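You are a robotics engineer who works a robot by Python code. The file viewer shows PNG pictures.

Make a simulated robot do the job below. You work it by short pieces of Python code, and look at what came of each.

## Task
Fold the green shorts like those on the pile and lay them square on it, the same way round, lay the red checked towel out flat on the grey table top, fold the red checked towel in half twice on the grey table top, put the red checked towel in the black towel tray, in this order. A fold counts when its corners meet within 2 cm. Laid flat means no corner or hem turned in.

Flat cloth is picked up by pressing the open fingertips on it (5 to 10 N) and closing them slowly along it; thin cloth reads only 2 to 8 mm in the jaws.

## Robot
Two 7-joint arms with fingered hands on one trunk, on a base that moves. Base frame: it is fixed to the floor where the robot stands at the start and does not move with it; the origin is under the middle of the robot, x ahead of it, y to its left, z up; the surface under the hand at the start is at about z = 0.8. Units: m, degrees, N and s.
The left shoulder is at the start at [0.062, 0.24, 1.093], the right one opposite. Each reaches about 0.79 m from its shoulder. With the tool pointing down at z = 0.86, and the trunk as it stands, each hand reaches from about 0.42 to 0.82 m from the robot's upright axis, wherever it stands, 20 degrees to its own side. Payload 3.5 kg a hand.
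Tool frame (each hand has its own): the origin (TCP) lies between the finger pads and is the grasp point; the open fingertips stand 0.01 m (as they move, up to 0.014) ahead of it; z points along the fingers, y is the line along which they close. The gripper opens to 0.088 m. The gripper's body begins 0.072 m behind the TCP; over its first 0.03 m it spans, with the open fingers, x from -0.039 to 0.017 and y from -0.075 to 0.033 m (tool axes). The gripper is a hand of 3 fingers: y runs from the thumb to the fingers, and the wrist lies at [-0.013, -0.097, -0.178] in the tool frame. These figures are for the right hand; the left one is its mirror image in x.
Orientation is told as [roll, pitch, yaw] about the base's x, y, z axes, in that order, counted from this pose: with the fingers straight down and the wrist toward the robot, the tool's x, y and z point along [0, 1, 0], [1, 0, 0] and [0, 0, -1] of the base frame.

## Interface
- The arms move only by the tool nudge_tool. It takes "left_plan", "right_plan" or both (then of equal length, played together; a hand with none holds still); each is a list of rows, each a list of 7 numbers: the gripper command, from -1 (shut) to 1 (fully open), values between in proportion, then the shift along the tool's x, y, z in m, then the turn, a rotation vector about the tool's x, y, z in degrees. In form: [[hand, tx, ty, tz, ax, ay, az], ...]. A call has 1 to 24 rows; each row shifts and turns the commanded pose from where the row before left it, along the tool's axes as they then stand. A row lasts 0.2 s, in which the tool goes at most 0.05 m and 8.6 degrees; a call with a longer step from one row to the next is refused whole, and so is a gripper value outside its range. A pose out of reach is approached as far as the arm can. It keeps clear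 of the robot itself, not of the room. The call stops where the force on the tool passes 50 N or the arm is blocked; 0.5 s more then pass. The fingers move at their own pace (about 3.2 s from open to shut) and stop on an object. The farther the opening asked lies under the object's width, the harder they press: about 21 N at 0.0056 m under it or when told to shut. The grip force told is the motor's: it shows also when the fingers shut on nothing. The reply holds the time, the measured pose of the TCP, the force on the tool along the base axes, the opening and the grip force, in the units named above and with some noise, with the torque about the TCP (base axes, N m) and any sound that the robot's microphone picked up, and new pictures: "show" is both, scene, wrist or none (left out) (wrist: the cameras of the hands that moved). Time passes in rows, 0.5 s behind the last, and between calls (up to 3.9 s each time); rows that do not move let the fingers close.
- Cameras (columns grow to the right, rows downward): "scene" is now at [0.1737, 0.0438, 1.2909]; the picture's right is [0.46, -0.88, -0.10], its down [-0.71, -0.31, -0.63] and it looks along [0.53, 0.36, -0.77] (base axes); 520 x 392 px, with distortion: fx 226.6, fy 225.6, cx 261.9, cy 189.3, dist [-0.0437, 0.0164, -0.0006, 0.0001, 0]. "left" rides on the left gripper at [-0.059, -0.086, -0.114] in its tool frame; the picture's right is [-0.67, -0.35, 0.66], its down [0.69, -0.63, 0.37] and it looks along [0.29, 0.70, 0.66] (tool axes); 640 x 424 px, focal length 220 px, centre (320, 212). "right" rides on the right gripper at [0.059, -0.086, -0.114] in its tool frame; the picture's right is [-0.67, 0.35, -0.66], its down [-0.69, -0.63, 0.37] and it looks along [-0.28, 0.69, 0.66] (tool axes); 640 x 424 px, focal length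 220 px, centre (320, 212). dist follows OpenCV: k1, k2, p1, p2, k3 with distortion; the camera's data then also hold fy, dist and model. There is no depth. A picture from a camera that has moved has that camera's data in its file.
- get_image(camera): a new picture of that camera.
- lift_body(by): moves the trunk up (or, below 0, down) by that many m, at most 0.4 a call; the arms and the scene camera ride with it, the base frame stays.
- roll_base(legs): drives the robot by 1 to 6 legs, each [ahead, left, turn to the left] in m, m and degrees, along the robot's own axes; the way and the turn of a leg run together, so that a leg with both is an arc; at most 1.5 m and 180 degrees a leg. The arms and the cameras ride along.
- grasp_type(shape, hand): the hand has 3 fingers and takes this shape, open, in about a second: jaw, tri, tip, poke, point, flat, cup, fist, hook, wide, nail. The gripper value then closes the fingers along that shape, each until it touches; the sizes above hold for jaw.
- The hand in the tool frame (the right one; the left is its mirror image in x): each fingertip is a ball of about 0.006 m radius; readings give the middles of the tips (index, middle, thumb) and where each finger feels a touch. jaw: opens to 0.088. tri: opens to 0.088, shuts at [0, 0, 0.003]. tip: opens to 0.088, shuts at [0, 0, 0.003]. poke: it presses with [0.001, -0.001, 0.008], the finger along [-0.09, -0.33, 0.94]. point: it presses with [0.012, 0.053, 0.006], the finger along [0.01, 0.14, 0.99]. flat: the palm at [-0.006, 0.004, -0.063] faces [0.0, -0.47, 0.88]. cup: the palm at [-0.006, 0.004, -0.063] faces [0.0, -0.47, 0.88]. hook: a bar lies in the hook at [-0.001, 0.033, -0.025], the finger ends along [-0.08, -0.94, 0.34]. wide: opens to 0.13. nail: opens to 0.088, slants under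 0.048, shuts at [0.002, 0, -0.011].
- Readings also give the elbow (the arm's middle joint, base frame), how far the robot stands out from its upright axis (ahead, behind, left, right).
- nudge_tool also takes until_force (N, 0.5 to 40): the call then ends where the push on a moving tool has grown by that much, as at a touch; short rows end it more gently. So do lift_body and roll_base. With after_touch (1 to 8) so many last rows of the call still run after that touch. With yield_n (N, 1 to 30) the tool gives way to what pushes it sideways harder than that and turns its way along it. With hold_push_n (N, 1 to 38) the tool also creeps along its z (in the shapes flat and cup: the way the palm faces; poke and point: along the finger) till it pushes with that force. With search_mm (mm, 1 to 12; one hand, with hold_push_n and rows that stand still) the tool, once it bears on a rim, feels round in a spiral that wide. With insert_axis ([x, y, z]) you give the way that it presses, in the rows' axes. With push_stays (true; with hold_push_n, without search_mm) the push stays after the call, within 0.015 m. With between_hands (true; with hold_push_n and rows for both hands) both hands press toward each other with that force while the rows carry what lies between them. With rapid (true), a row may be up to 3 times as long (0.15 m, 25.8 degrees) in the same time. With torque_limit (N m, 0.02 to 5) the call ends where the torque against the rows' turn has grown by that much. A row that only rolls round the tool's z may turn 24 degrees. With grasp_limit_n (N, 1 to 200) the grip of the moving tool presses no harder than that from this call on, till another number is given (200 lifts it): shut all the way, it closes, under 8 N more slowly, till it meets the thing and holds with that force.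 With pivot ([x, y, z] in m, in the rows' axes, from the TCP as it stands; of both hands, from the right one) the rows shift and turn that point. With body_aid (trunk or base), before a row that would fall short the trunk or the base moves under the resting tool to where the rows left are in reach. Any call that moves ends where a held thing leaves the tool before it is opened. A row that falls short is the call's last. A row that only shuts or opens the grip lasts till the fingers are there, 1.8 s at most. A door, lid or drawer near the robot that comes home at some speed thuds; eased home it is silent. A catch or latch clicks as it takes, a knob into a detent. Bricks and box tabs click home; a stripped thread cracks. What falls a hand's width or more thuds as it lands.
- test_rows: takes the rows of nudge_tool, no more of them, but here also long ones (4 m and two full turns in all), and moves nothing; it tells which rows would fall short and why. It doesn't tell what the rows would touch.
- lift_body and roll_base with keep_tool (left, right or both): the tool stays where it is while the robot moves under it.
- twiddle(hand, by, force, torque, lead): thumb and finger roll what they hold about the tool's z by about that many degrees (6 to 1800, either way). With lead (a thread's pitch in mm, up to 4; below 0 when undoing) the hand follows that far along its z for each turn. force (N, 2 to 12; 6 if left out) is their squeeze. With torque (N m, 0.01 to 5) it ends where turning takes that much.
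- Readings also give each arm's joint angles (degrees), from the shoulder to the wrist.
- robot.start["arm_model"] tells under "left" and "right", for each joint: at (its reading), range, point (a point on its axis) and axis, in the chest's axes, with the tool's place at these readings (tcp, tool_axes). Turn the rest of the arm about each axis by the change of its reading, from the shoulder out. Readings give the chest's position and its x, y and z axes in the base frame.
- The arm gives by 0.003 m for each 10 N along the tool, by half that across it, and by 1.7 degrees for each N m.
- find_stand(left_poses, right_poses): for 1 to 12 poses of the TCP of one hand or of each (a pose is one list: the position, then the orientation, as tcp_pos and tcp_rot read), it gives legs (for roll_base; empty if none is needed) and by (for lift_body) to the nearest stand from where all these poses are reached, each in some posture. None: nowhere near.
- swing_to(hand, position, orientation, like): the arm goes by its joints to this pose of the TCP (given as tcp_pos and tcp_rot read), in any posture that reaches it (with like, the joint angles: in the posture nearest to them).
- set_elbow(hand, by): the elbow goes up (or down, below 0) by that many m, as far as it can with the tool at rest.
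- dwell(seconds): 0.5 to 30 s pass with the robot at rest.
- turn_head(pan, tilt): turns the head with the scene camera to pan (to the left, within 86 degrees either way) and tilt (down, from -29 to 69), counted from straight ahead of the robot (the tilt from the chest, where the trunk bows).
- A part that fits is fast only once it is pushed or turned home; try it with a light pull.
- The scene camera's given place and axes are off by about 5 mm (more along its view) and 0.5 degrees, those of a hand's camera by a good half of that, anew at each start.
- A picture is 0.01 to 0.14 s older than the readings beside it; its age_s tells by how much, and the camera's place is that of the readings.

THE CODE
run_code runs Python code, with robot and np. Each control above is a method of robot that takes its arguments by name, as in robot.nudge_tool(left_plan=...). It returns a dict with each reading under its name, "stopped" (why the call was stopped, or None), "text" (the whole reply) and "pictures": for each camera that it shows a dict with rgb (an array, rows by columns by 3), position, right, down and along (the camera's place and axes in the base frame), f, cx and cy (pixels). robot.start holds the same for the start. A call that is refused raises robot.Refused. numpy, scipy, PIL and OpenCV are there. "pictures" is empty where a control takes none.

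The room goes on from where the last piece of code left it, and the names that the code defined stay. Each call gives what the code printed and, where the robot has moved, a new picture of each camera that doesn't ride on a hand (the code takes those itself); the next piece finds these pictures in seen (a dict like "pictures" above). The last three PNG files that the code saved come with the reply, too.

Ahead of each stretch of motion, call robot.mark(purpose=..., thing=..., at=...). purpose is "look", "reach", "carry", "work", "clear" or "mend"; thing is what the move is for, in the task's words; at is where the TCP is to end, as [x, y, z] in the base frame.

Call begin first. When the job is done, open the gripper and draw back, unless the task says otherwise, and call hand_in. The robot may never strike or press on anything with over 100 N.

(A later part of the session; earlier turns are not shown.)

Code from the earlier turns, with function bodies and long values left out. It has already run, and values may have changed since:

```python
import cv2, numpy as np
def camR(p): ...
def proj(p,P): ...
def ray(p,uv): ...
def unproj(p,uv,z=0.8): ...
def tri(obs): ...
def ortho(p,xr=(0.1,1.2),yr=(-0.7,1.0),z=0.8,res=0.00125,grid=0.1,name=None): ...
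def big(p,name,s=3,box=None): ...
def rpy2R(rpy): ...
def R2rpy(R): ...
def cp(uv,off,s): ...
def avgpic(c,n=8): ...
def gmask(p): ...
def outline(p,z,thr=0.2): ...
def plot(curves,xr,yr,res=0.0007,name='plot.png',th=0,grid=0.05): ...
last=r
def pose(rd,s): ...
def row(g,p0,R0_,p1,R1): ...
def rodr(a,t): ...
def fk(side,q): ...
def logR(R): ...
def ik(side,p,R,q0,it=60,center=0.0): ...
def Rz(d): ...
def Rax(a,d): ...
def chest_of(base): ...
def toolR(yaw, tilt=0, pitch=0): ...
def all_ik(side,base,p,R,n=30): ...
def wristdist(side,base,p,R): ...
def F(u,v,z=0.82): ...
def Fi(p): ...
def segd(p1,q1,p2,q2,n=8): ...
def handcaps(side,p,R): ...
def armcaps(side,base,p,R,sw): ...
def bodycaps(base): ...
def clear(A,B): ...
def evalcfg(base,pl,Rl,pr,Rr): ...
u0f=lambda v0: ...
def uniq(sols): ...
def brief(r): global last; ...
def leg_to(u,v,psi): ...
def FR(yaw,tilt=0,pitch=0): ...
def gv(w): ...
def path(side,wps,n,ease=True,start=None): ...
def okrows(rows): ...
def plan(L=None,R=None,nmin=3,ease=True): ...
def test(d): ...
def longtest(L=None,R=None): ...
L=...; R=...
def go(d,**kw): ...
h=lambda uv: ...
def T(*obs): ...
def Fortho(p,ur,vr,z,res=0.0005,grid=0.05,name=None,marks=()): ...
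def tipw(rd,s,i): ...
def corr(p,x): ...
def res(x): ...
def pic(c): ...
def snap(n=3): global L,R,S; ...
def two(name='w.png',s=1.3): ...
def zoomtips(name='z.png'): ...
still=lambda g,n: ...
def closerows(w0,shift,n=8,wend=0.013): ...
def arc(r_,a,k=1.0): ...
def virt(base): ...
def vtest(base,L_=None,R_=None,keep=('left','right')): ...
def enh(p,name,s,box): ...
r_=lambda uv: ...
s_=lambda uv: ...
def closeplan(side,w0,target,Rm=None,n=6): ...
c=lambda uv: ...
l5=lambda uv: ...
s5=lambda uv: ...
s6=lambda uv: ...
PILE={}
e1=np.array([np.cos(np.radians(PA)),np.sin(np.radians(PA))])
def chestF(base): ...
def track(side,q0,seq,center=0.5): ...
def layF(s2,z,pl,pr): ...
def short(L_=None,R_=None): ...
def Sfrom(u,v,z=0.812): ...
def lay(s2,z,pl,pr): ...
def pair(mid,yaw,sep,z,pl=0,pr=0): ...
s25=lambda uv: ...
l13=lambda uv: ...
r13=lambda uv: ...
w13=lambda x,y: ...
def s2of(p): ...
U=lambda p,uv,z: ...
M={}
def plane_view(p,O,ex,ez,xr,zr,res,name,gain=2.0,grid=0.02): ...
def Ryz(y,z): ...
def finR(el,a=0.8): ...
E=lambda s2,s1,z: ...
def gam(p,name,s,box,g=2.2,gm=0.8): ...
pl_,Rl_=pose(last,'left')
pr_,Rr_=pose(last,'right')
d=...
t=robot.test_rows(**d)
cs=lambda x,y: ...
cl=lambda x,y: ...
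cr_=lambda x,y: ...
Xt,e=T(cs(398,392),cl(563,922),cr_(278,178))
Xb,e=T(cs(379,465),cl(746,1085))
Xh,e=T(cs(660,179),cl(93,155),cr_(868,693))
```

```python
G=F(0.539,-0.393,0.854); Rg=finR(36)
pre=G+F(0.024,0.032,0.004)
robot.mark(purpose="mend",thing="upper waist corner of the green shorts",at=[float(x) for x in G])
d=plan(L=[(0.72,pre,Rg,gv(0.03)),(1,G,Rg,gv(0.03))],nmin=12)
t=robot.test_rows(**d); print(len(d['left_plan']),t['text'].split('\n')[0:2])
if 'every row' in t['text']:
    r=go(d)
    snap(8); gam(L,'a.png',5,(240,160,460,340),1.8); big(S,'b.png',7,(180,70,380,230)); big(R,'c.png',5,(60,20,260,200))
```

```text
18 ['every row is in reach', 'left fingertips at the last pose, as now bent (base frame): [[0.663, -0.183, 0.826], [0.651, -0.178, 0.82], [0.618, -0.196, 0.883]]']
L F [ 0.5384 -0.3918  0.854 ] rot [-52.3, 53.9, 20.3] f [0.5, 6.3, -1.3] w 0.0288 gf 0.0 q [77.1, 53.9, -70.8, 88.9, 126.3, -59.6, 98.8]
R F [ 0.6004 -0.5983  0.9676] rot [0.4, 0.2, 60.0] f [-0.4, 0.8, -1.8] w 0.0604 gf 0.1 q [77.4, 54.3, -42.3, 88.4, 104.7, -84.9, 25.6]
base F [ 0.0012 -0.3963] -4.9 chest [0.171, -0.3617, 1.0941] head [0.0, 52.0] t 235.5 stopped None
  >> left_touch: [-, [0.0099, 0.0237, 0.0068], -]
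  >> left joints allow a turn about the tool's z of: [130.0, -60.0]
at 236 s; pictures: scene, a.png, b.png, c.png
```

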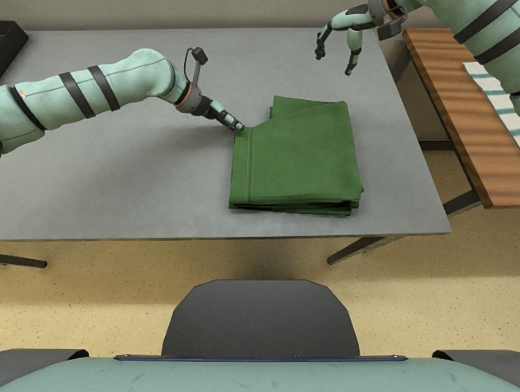

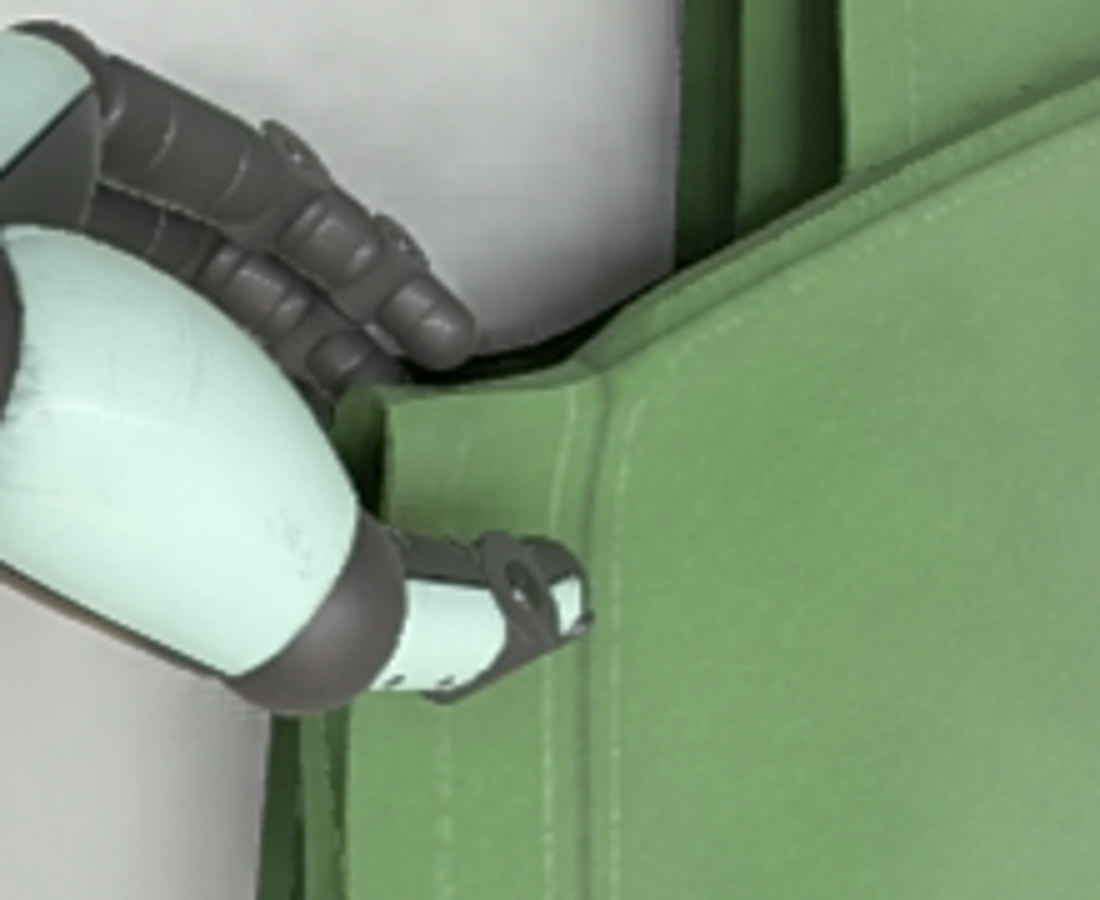

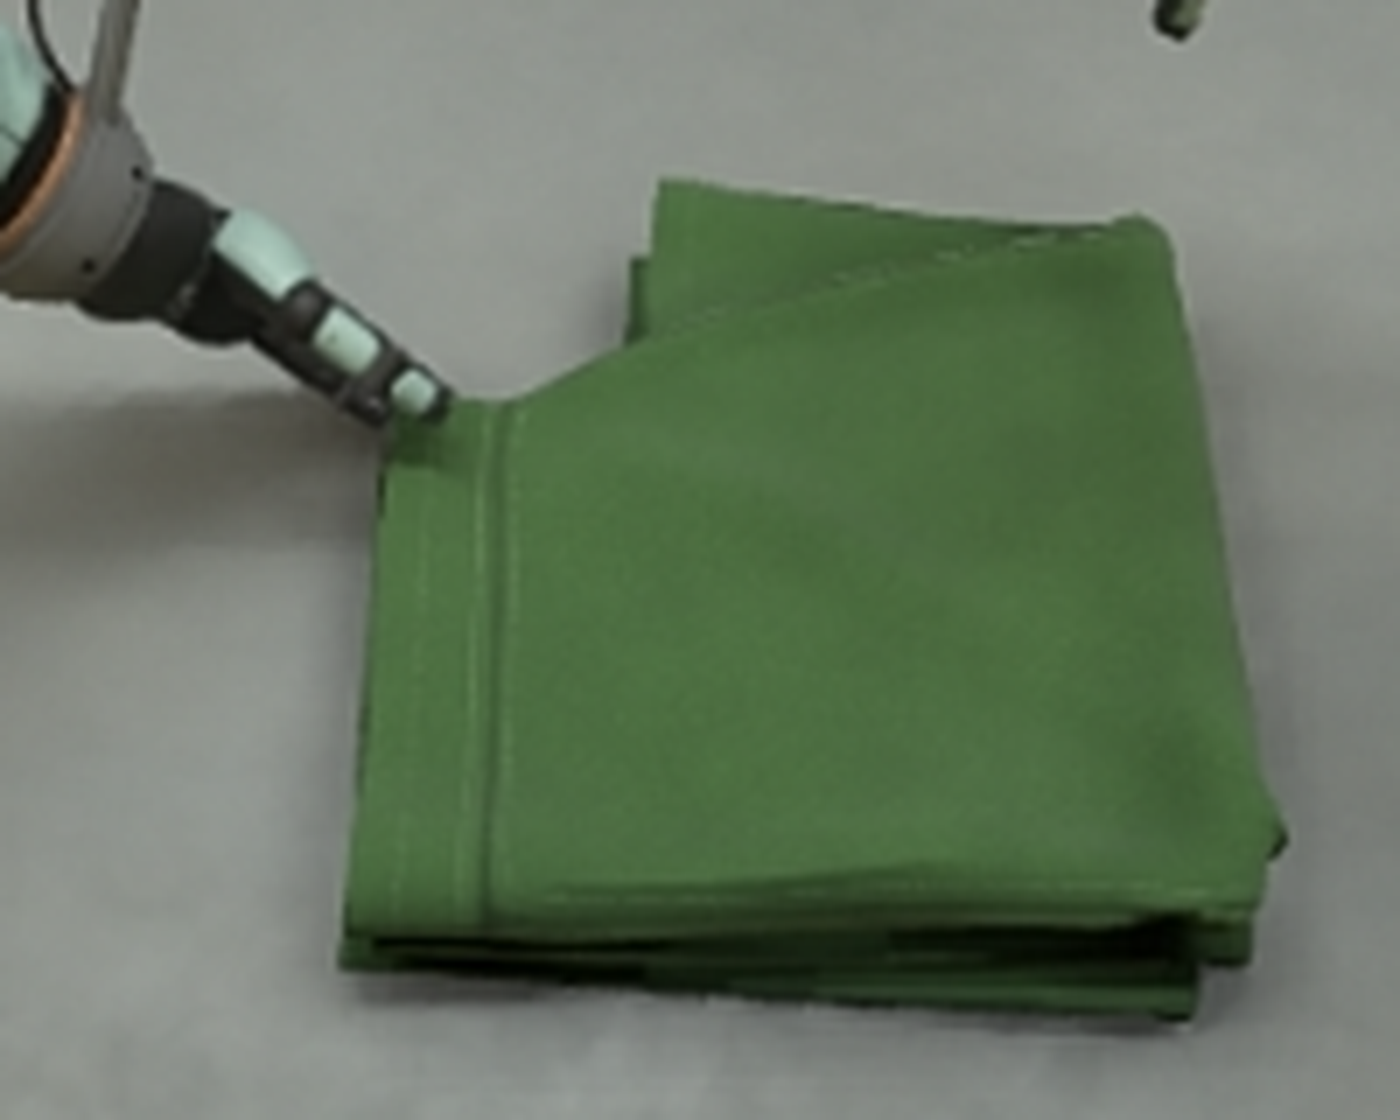

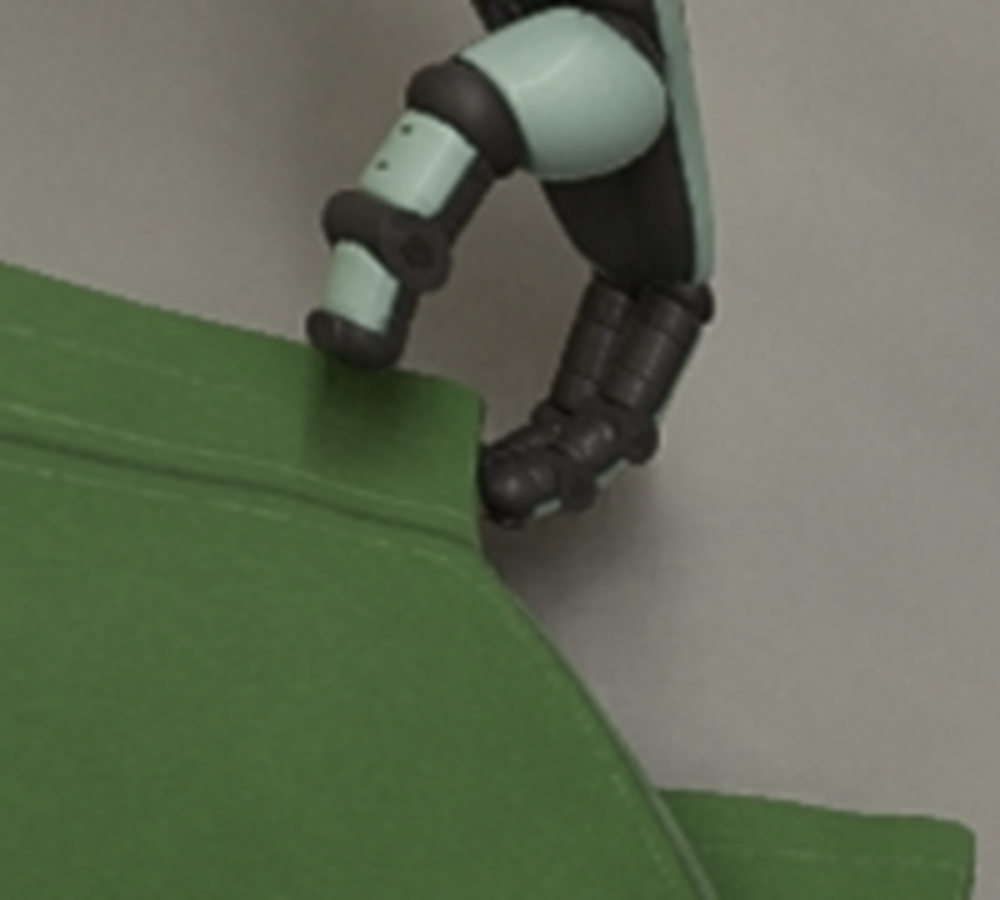

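```python
r=go(dict(left_plan=closeplan('left',0.029,F(0.535,-0.392,0.855),Rg,n=4)+still(-1,1)))
snap(4); gam(L,'a.png',5,(240,160,460,340),1.8)
if r['left_gripper_width']>0.0005:
    d=plan(L=[(0.4,F(0.515,-0.397,0.885),finR(45),-1),(1,F(0.465,-0.410,0.922),finR(62),-1)],nmin=8)
    r=go(d)
    snap(8); big(L,'b.png',2.5,(160,60,640,424)); big(S,'c.png',7,(180,70,380,230))
```

```text
L F [ 0.535  -0.393   0.8543] rot [-54.0, 54.1, 19.4] f [2.1, 3.0, -1.4] w 0.0064 gf 20.9 q [76.4, 54.4, -70.4, 90.0, 126.0, -58.3, 98.9]
R F [ 0.6004 -0.5985  0.9674] rot [0.4, 0.1, 60.0] f [-0.4, 0.9, -1.8] w 0.0604 gf 0.2 q [77.4, 54.3, -42.3, 88.4, 104.7, -84.9, 25.6]
base F [ 0.0012 -0.3963] -4.9 chest [0.1712, -0.3619, 1.0941] head [0.0, 52.0] t 237.7 stopped None
  >> left_mean force: [1.8, 3.13, -1.68]
  >> right_mean force: [-0.41, 0.82, -1.79]
  >> left joints allow a turn about the tool's z of: [140.0, -70.0]
L F [ 0.4647 -0.4095  0.9229] rot [-52.7, 28.5, 20.1] f [2.0, 2.6, -4.3] w 0.0054 gf 20.9 q [82.6, 66.1, -73.0, 125.0, 78.7, -47.6, 134.3]
R F [ 0.6006 -0.5985  0.9674] rot [0.4, 0.2, 60.0] f [-0.3, 0.5, -1.9] w 0.0604 gf 0.1 q [77.4, 54.2, -42.3, 88.2, 104.6, -84.9, 25.4]
base F [ 0.0012 -0.3963] -4.9 chest [0.1707, -0.3619, 1.0947] head [0.0, 52.0] t 239.9 stopped None
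  >> left joints allow a turn about the tool's z of: [360.0, -90.0]
at 240 s; pictures: scene, a.png, b.png, c.png
```

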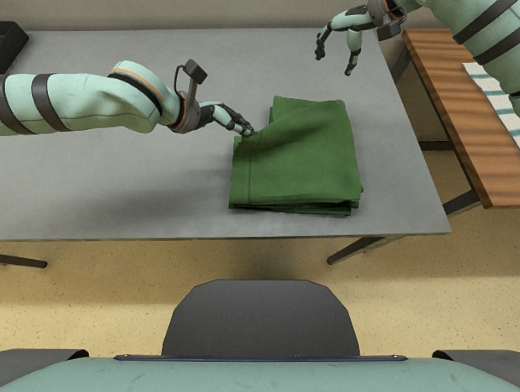

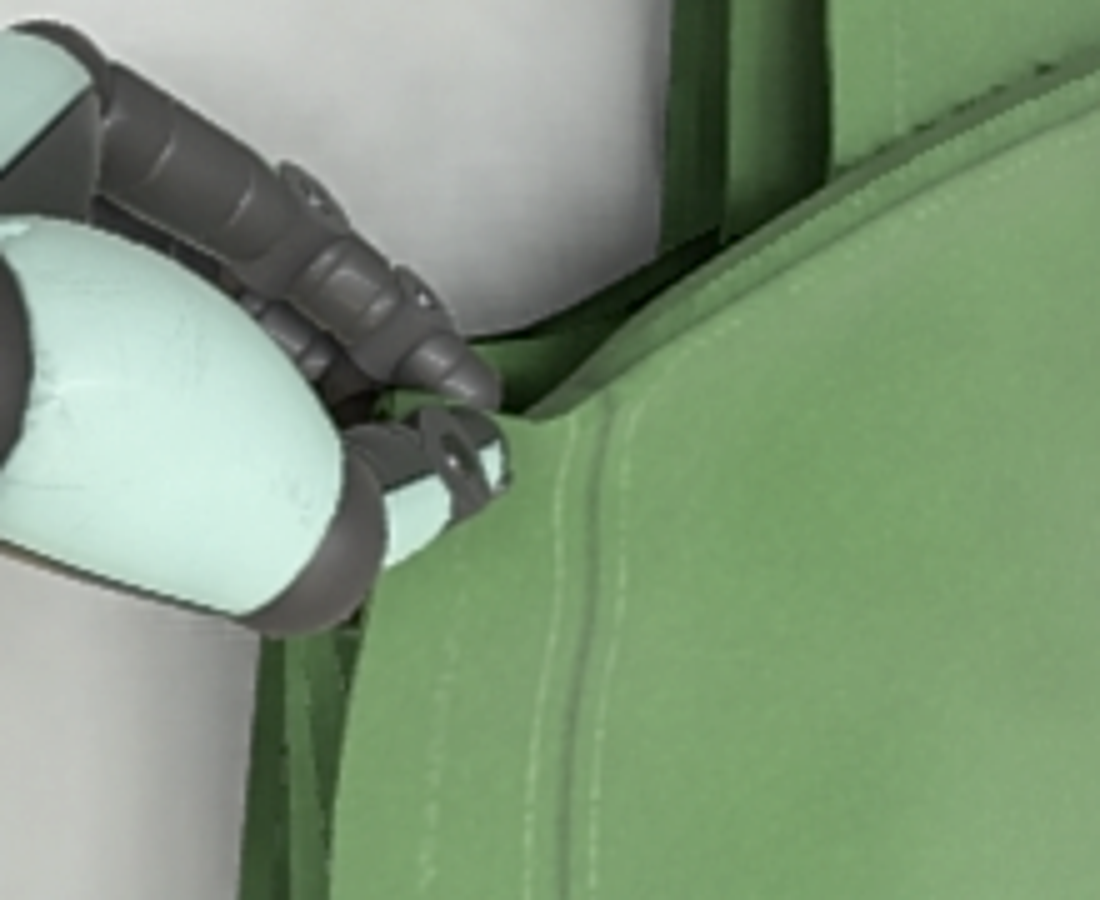

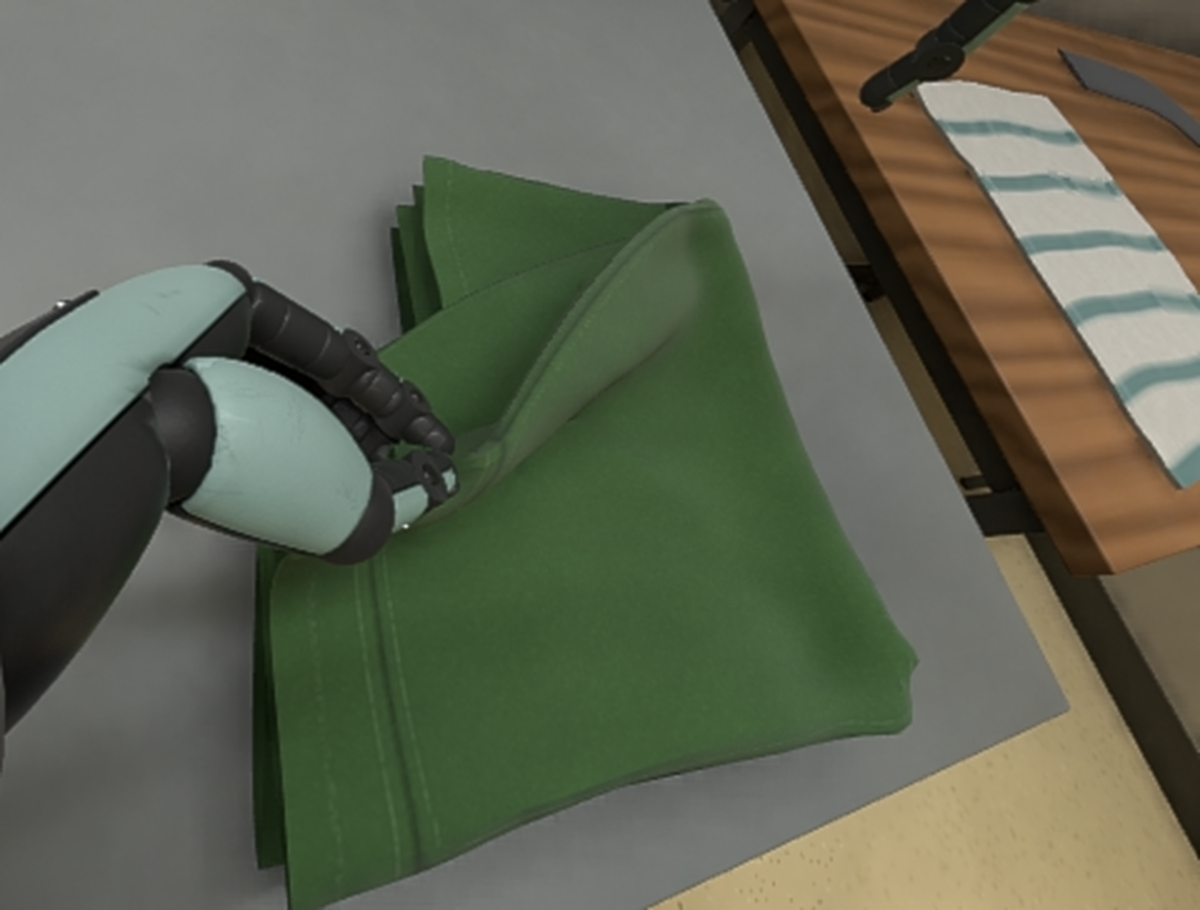

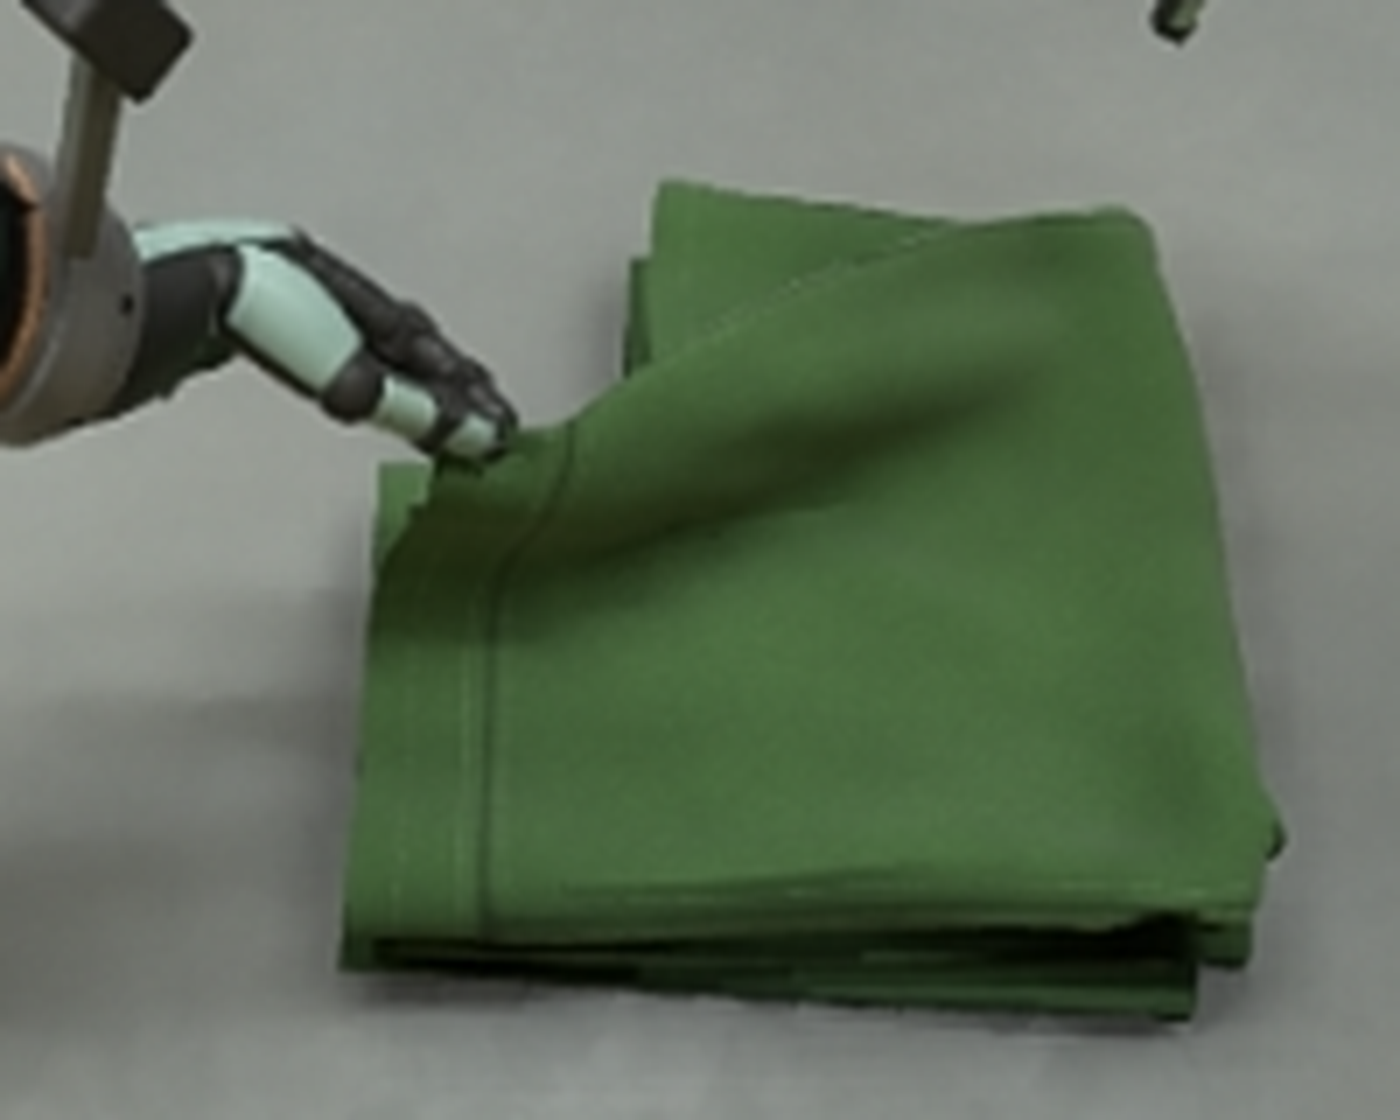

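```python
d=plan(L=[(0.6,F(0.488,-0.399,0.882),finR(45),-1),(1,F(0.497,-0.397,0.858),finR(35),-1)],nmin=6)
r=go(d)
p0,R0=pose(last,'left'); dn=R0.T@np.array([0,0,-0.002])
r=go(dict(left_plan=[[-1,*map(float,dn),0,0,0]]*8),until_force=5)
snap(6); big(L,'b.png',2.5,(160,60,640,424)); big(S,'c.png',7,(180,70,380,230))
```

```text
L F [ 0.4972 -0.3977  0.8587] rot [-53.5, 54.7, 19.4] f [-0.6, 2.6, 4.2] w 0.005 gf 21.2 q [78.3, 58.1, -74.9, 99.7, 122.3, -52.5, 103.8]
R F [ 0.6001 -0.5985  0.9675] rot [0.4, 0.2, 60.0] f [-0.9, 0.7, -2.2] w 0.0604 gf 0.1 q [77.3, 54.2, -42.3, 88.2, 104.6, -84.8, 25.4]
base F [ 0.0012 -0.3963] -4.9 chest [0.1702, -0.3621, 1.0948] head [0.0, 52.0] t 241.8 stopped None
  >> left joints allow a turn about the tool's z of: [140.0, -70.0]
L F [ 0.498  -0.3976  0.8575] rot [-53.5, 54.7, 19.4] f [0.2, 2.0, 2.3] w 0.0048 gf 20.9 q [78.2, 57.9, -74.9, 99.5, 122.3, -52.6, 103.7]
R F [ 0.6001 -0.5985  0.9676] rot [0.4, 0.1, 60.0] f [-0.9, 0.6, -2.1] w 0.0604 gf 0.1 q [77.4, 54.2, -42.3, 88.2, 104.6, -84.9, 25.4]
base F [ 0.0012 -0.3963] -4.9 chest [0.1702, -0.3622, 1.0947] head [0.0, 52.0] t 243.0 stopped stopped in row 4 (left hand): the force on the tool changed by as much as was asked; the commanded pose now lies on the row's line, as far along as the tool got
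  >> left joints allow a turn about the tool's z of: [140.0, -70.0]
  >> stopped in row 4 (left hand): the force on the tool changed by as much as was asked; the commanded pose now lies on the row's line, as far along as the tool got
at 243 s; pictures: scene, b.png, c.png
```

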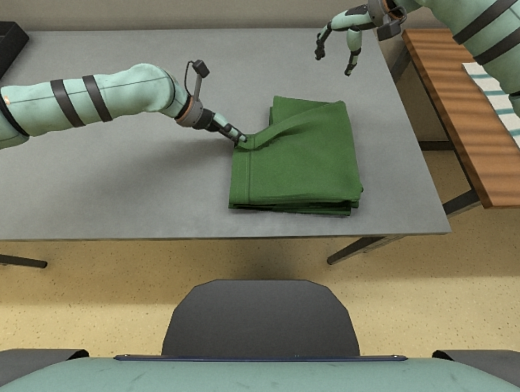

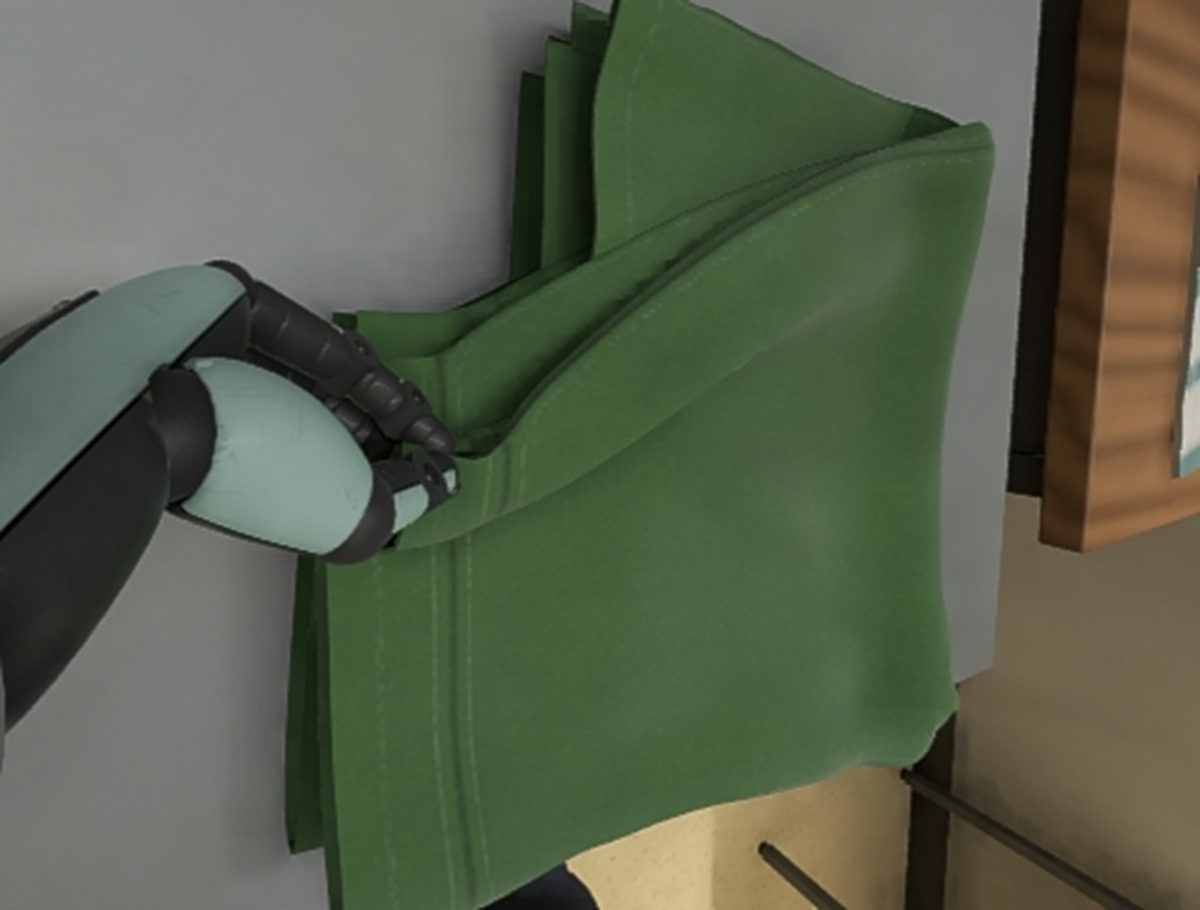

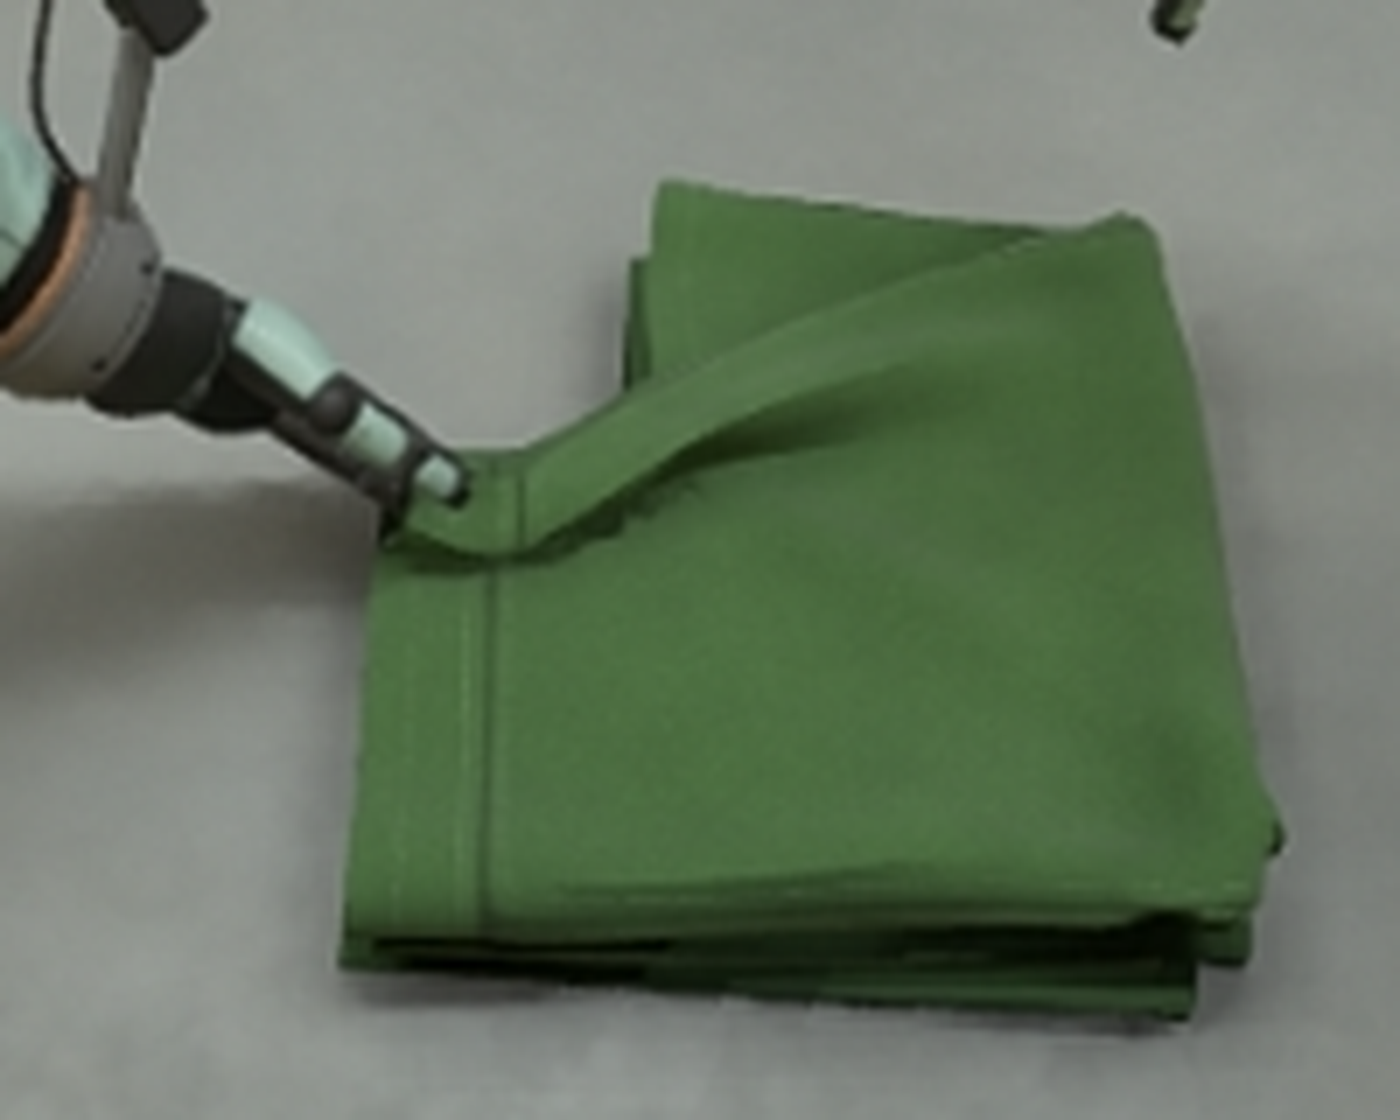

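```python
p0,R0=pose(last,'left'); n=6
dd=R0.T@F(*(0.026*e1),-0.002)/n
r=go(dict(left_plan=[[-1,*map(float,dd),0,0,0]]*n))
snap(6); big(L,'b.png',2.5,(160,60,640,424)); big(S,'c.png',7,(180,70,380,230)); big(R,'a.png',5,(60,20,260,200))
```

```text
L F [ 0.5218 -0.4005  0.8552] rot [-53.4, 54.8, 19.5] f [-3.8, 5.2, 4.4] w 0.0048 gf 20.5 q [78.4, 54.6, -73.8, 92.3, 126.0, -55.9, 100.1]
R F [ 0.5999 -0.5981  0.968 ] rot [0.4, 0.1, 60.0] f [-0.3, 0.2, -2.3] w 0.0604 gf 0.1 q [77.4, 54.2, -42.3, 88.2, 104.6, -84.8, 25.4]
base F [ 0.0012 -0.3963] -4.9 chest [0.1696, -0.362, 1.0948] head [0.0, 52.0] t 244.4 stopped None
  >> left joints allow a turn about the tool's z of: [140.0, -70.0]
at 244 s; pictures: scene, b.png, c.png, a.png
```

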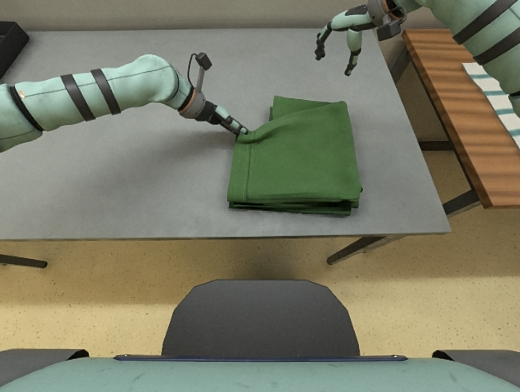

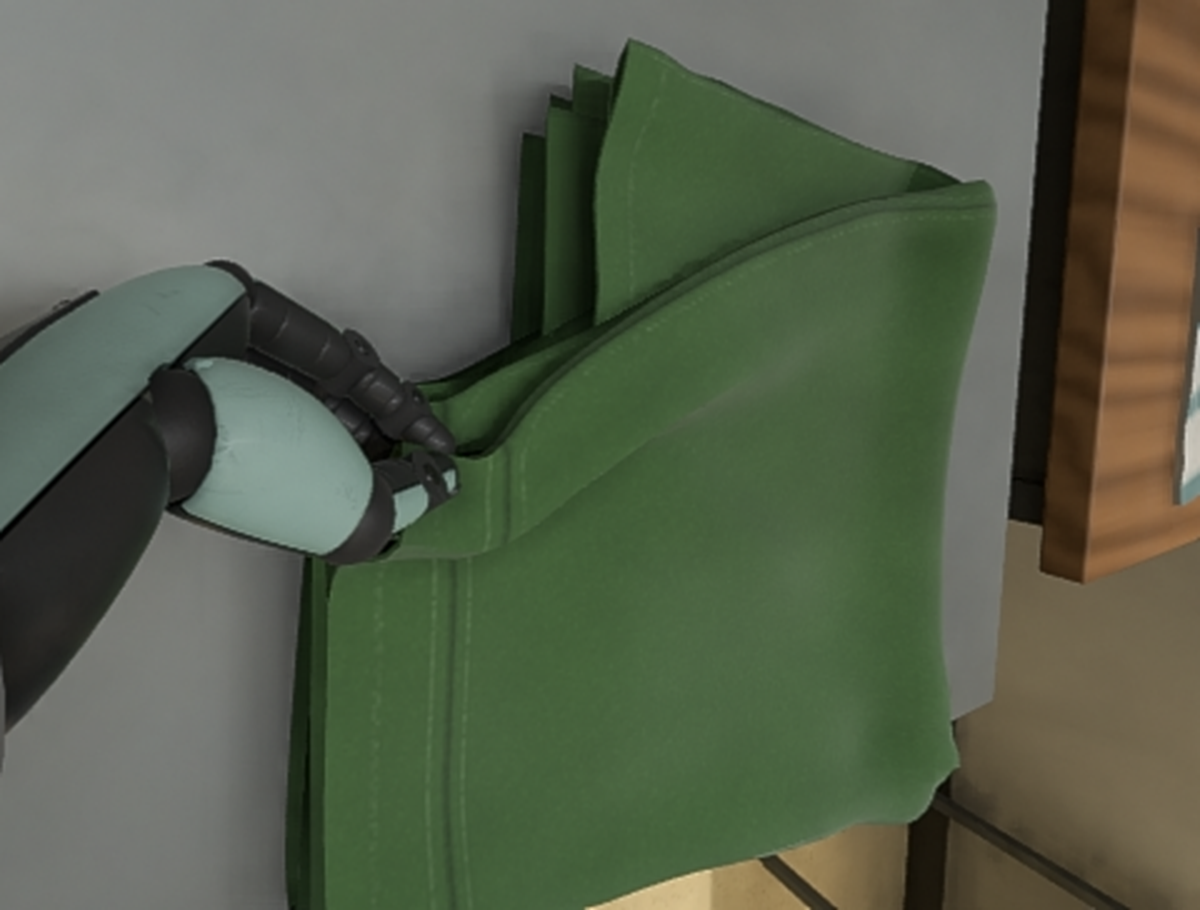

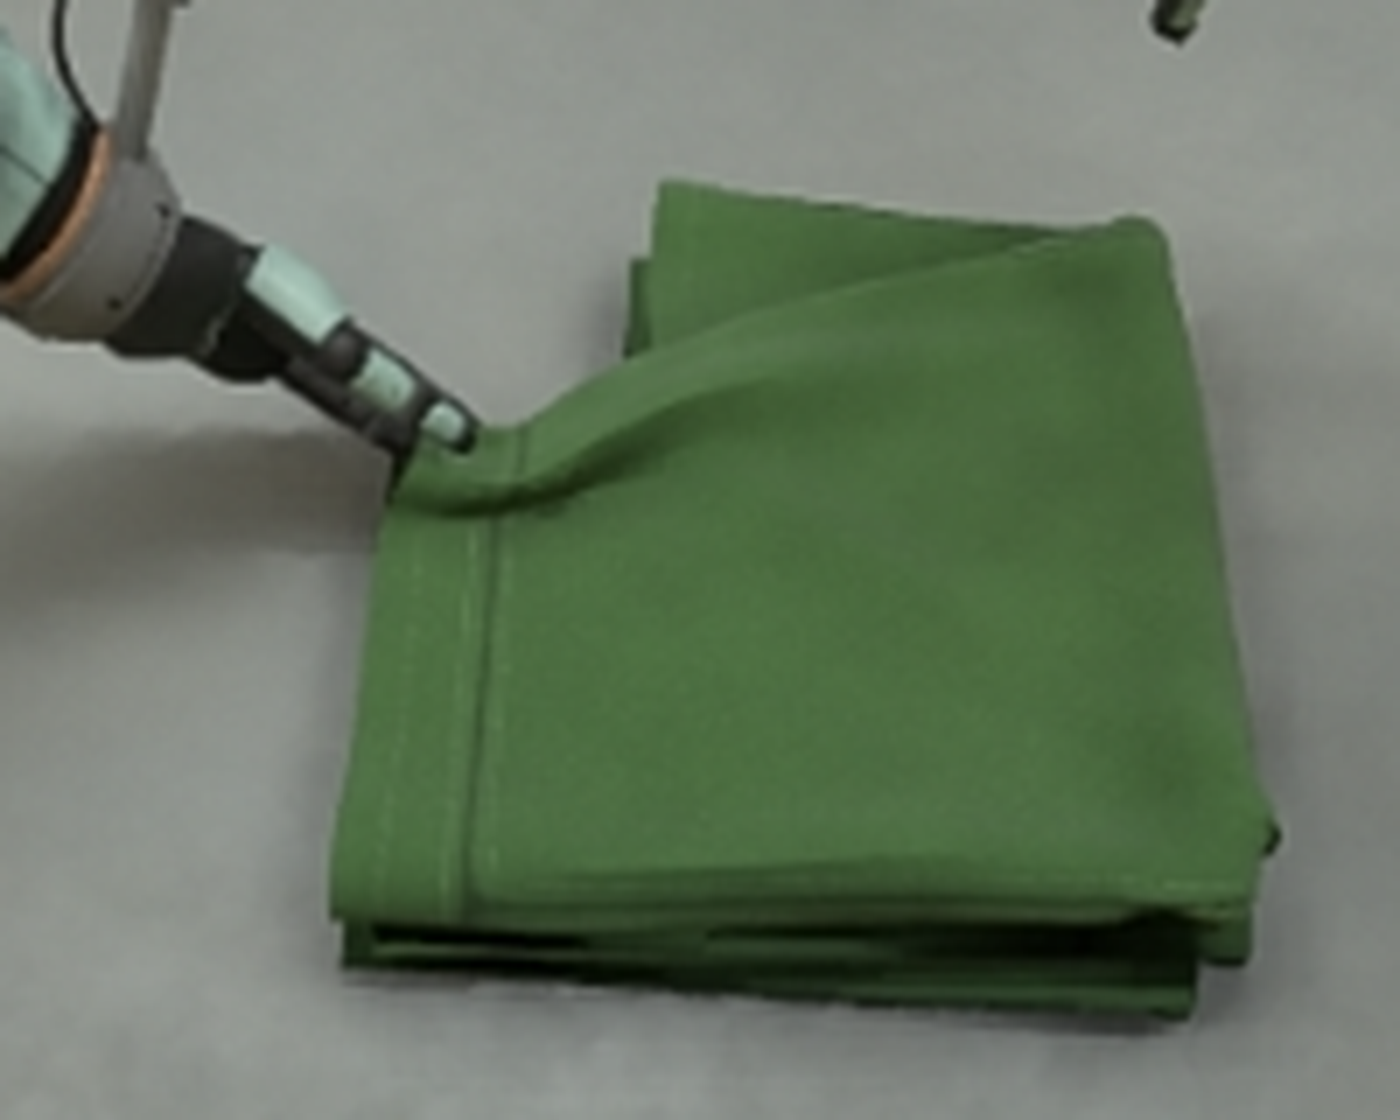

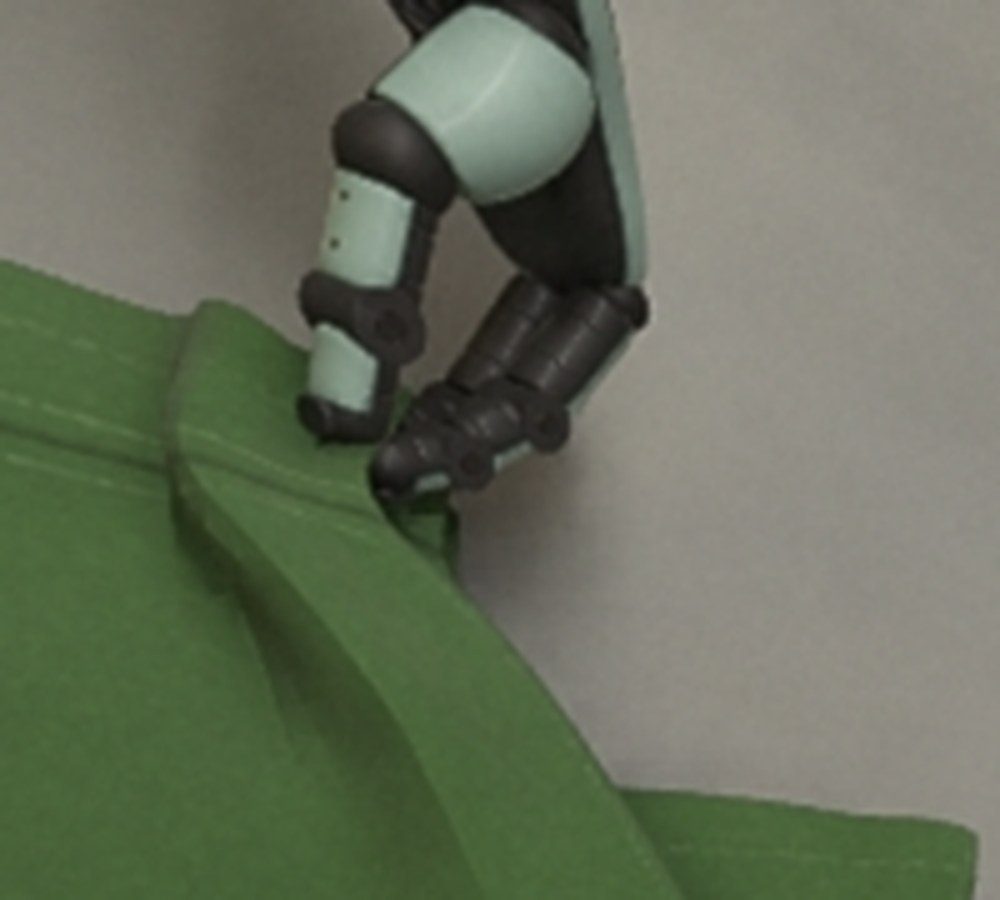

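```python
p0,R0=pose(last,'left')
p1=p0+F(0.002,0.006,0.007)
d=plan(L=[(1,p1,finR(28),-1)],nmin=2)
d['left_plan']+=[[gv(0.013),0,-0.004,0,0,0,0],[gv(0.026),0,-0.006,0,0,0,0],[gv(0.026),0,0,0,0,0,0]]
r=go(d)
p1,R1=pose(last,'left')
d=plan(L=[(0.45,p1+F(0.010,0.035,0.003),finR(28),gv(0.026)),(1,F(0.535,-0.305,0.905),finR(48,0.72),gv(0.04))],nmin=7)
r=go(d)
snap(12); big(L,'a.png',2.5,(160,60,640,424)); big(S,'b.png',7,(180,70,380,230)); big(R,'c.png',5,(60,20,260,200))
```

```text
L F [ 0.5203 -0.3949  0.8702] rot [-53.0, 61.8, 20.0] f [0.0, 2.5, -4.4] w 0.028 gf 0.0 q [79.8, 54.8, -73.2, 89.6, 135.4, -63.2, 101.8]
R F [ 0.6005 -0.5984  0.9676] rot [0.4, 0.2, 60.0] f [0.4, 0.2, -2.0] w 0.0604 gf 0.0 q [77.4, 54.3, -42.3, 88.3, 104.6, -84.9, 25.5]
base F [ 0.0012 -0.3963] -4.9 chest [0.1709, -0.3619, 1.0947] head [0.0, 52.0] t 245.9 stopped None
  >> left joints allow a turn about the tool's z of: [140.0, -60.0]
L F [ 0.5352 -0.3046  0.9052] rot [-46.0, 42.1, 19.9] f [-0.1, 1.9, -1.9] w 0.0398 gf 0.1 q [78.0, 70.2, -67.7, 99.6, 127.0, -62.9, 90.6]
R F [ 0.6007 -0.5981  0.9674] rot [0.4, 0.2, 60.0] f [0.5, 0.2, -1.9] w 0.0604 gf 0.1 q [77.4, 54.2, -42.3, 88.3, 104.6, -84.9, 25.4]
base F [ 0.0012 -0.3963] -4.9 chest [0.1708, -0.3617, 1.0947] head [0.0, 52.0] t 247.9 stopped None
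  >> left joints allow a turn about the tool's z of: [120.0, -70.0]
at 248 s; pictures: scene, a.png, b.png, c.png
```

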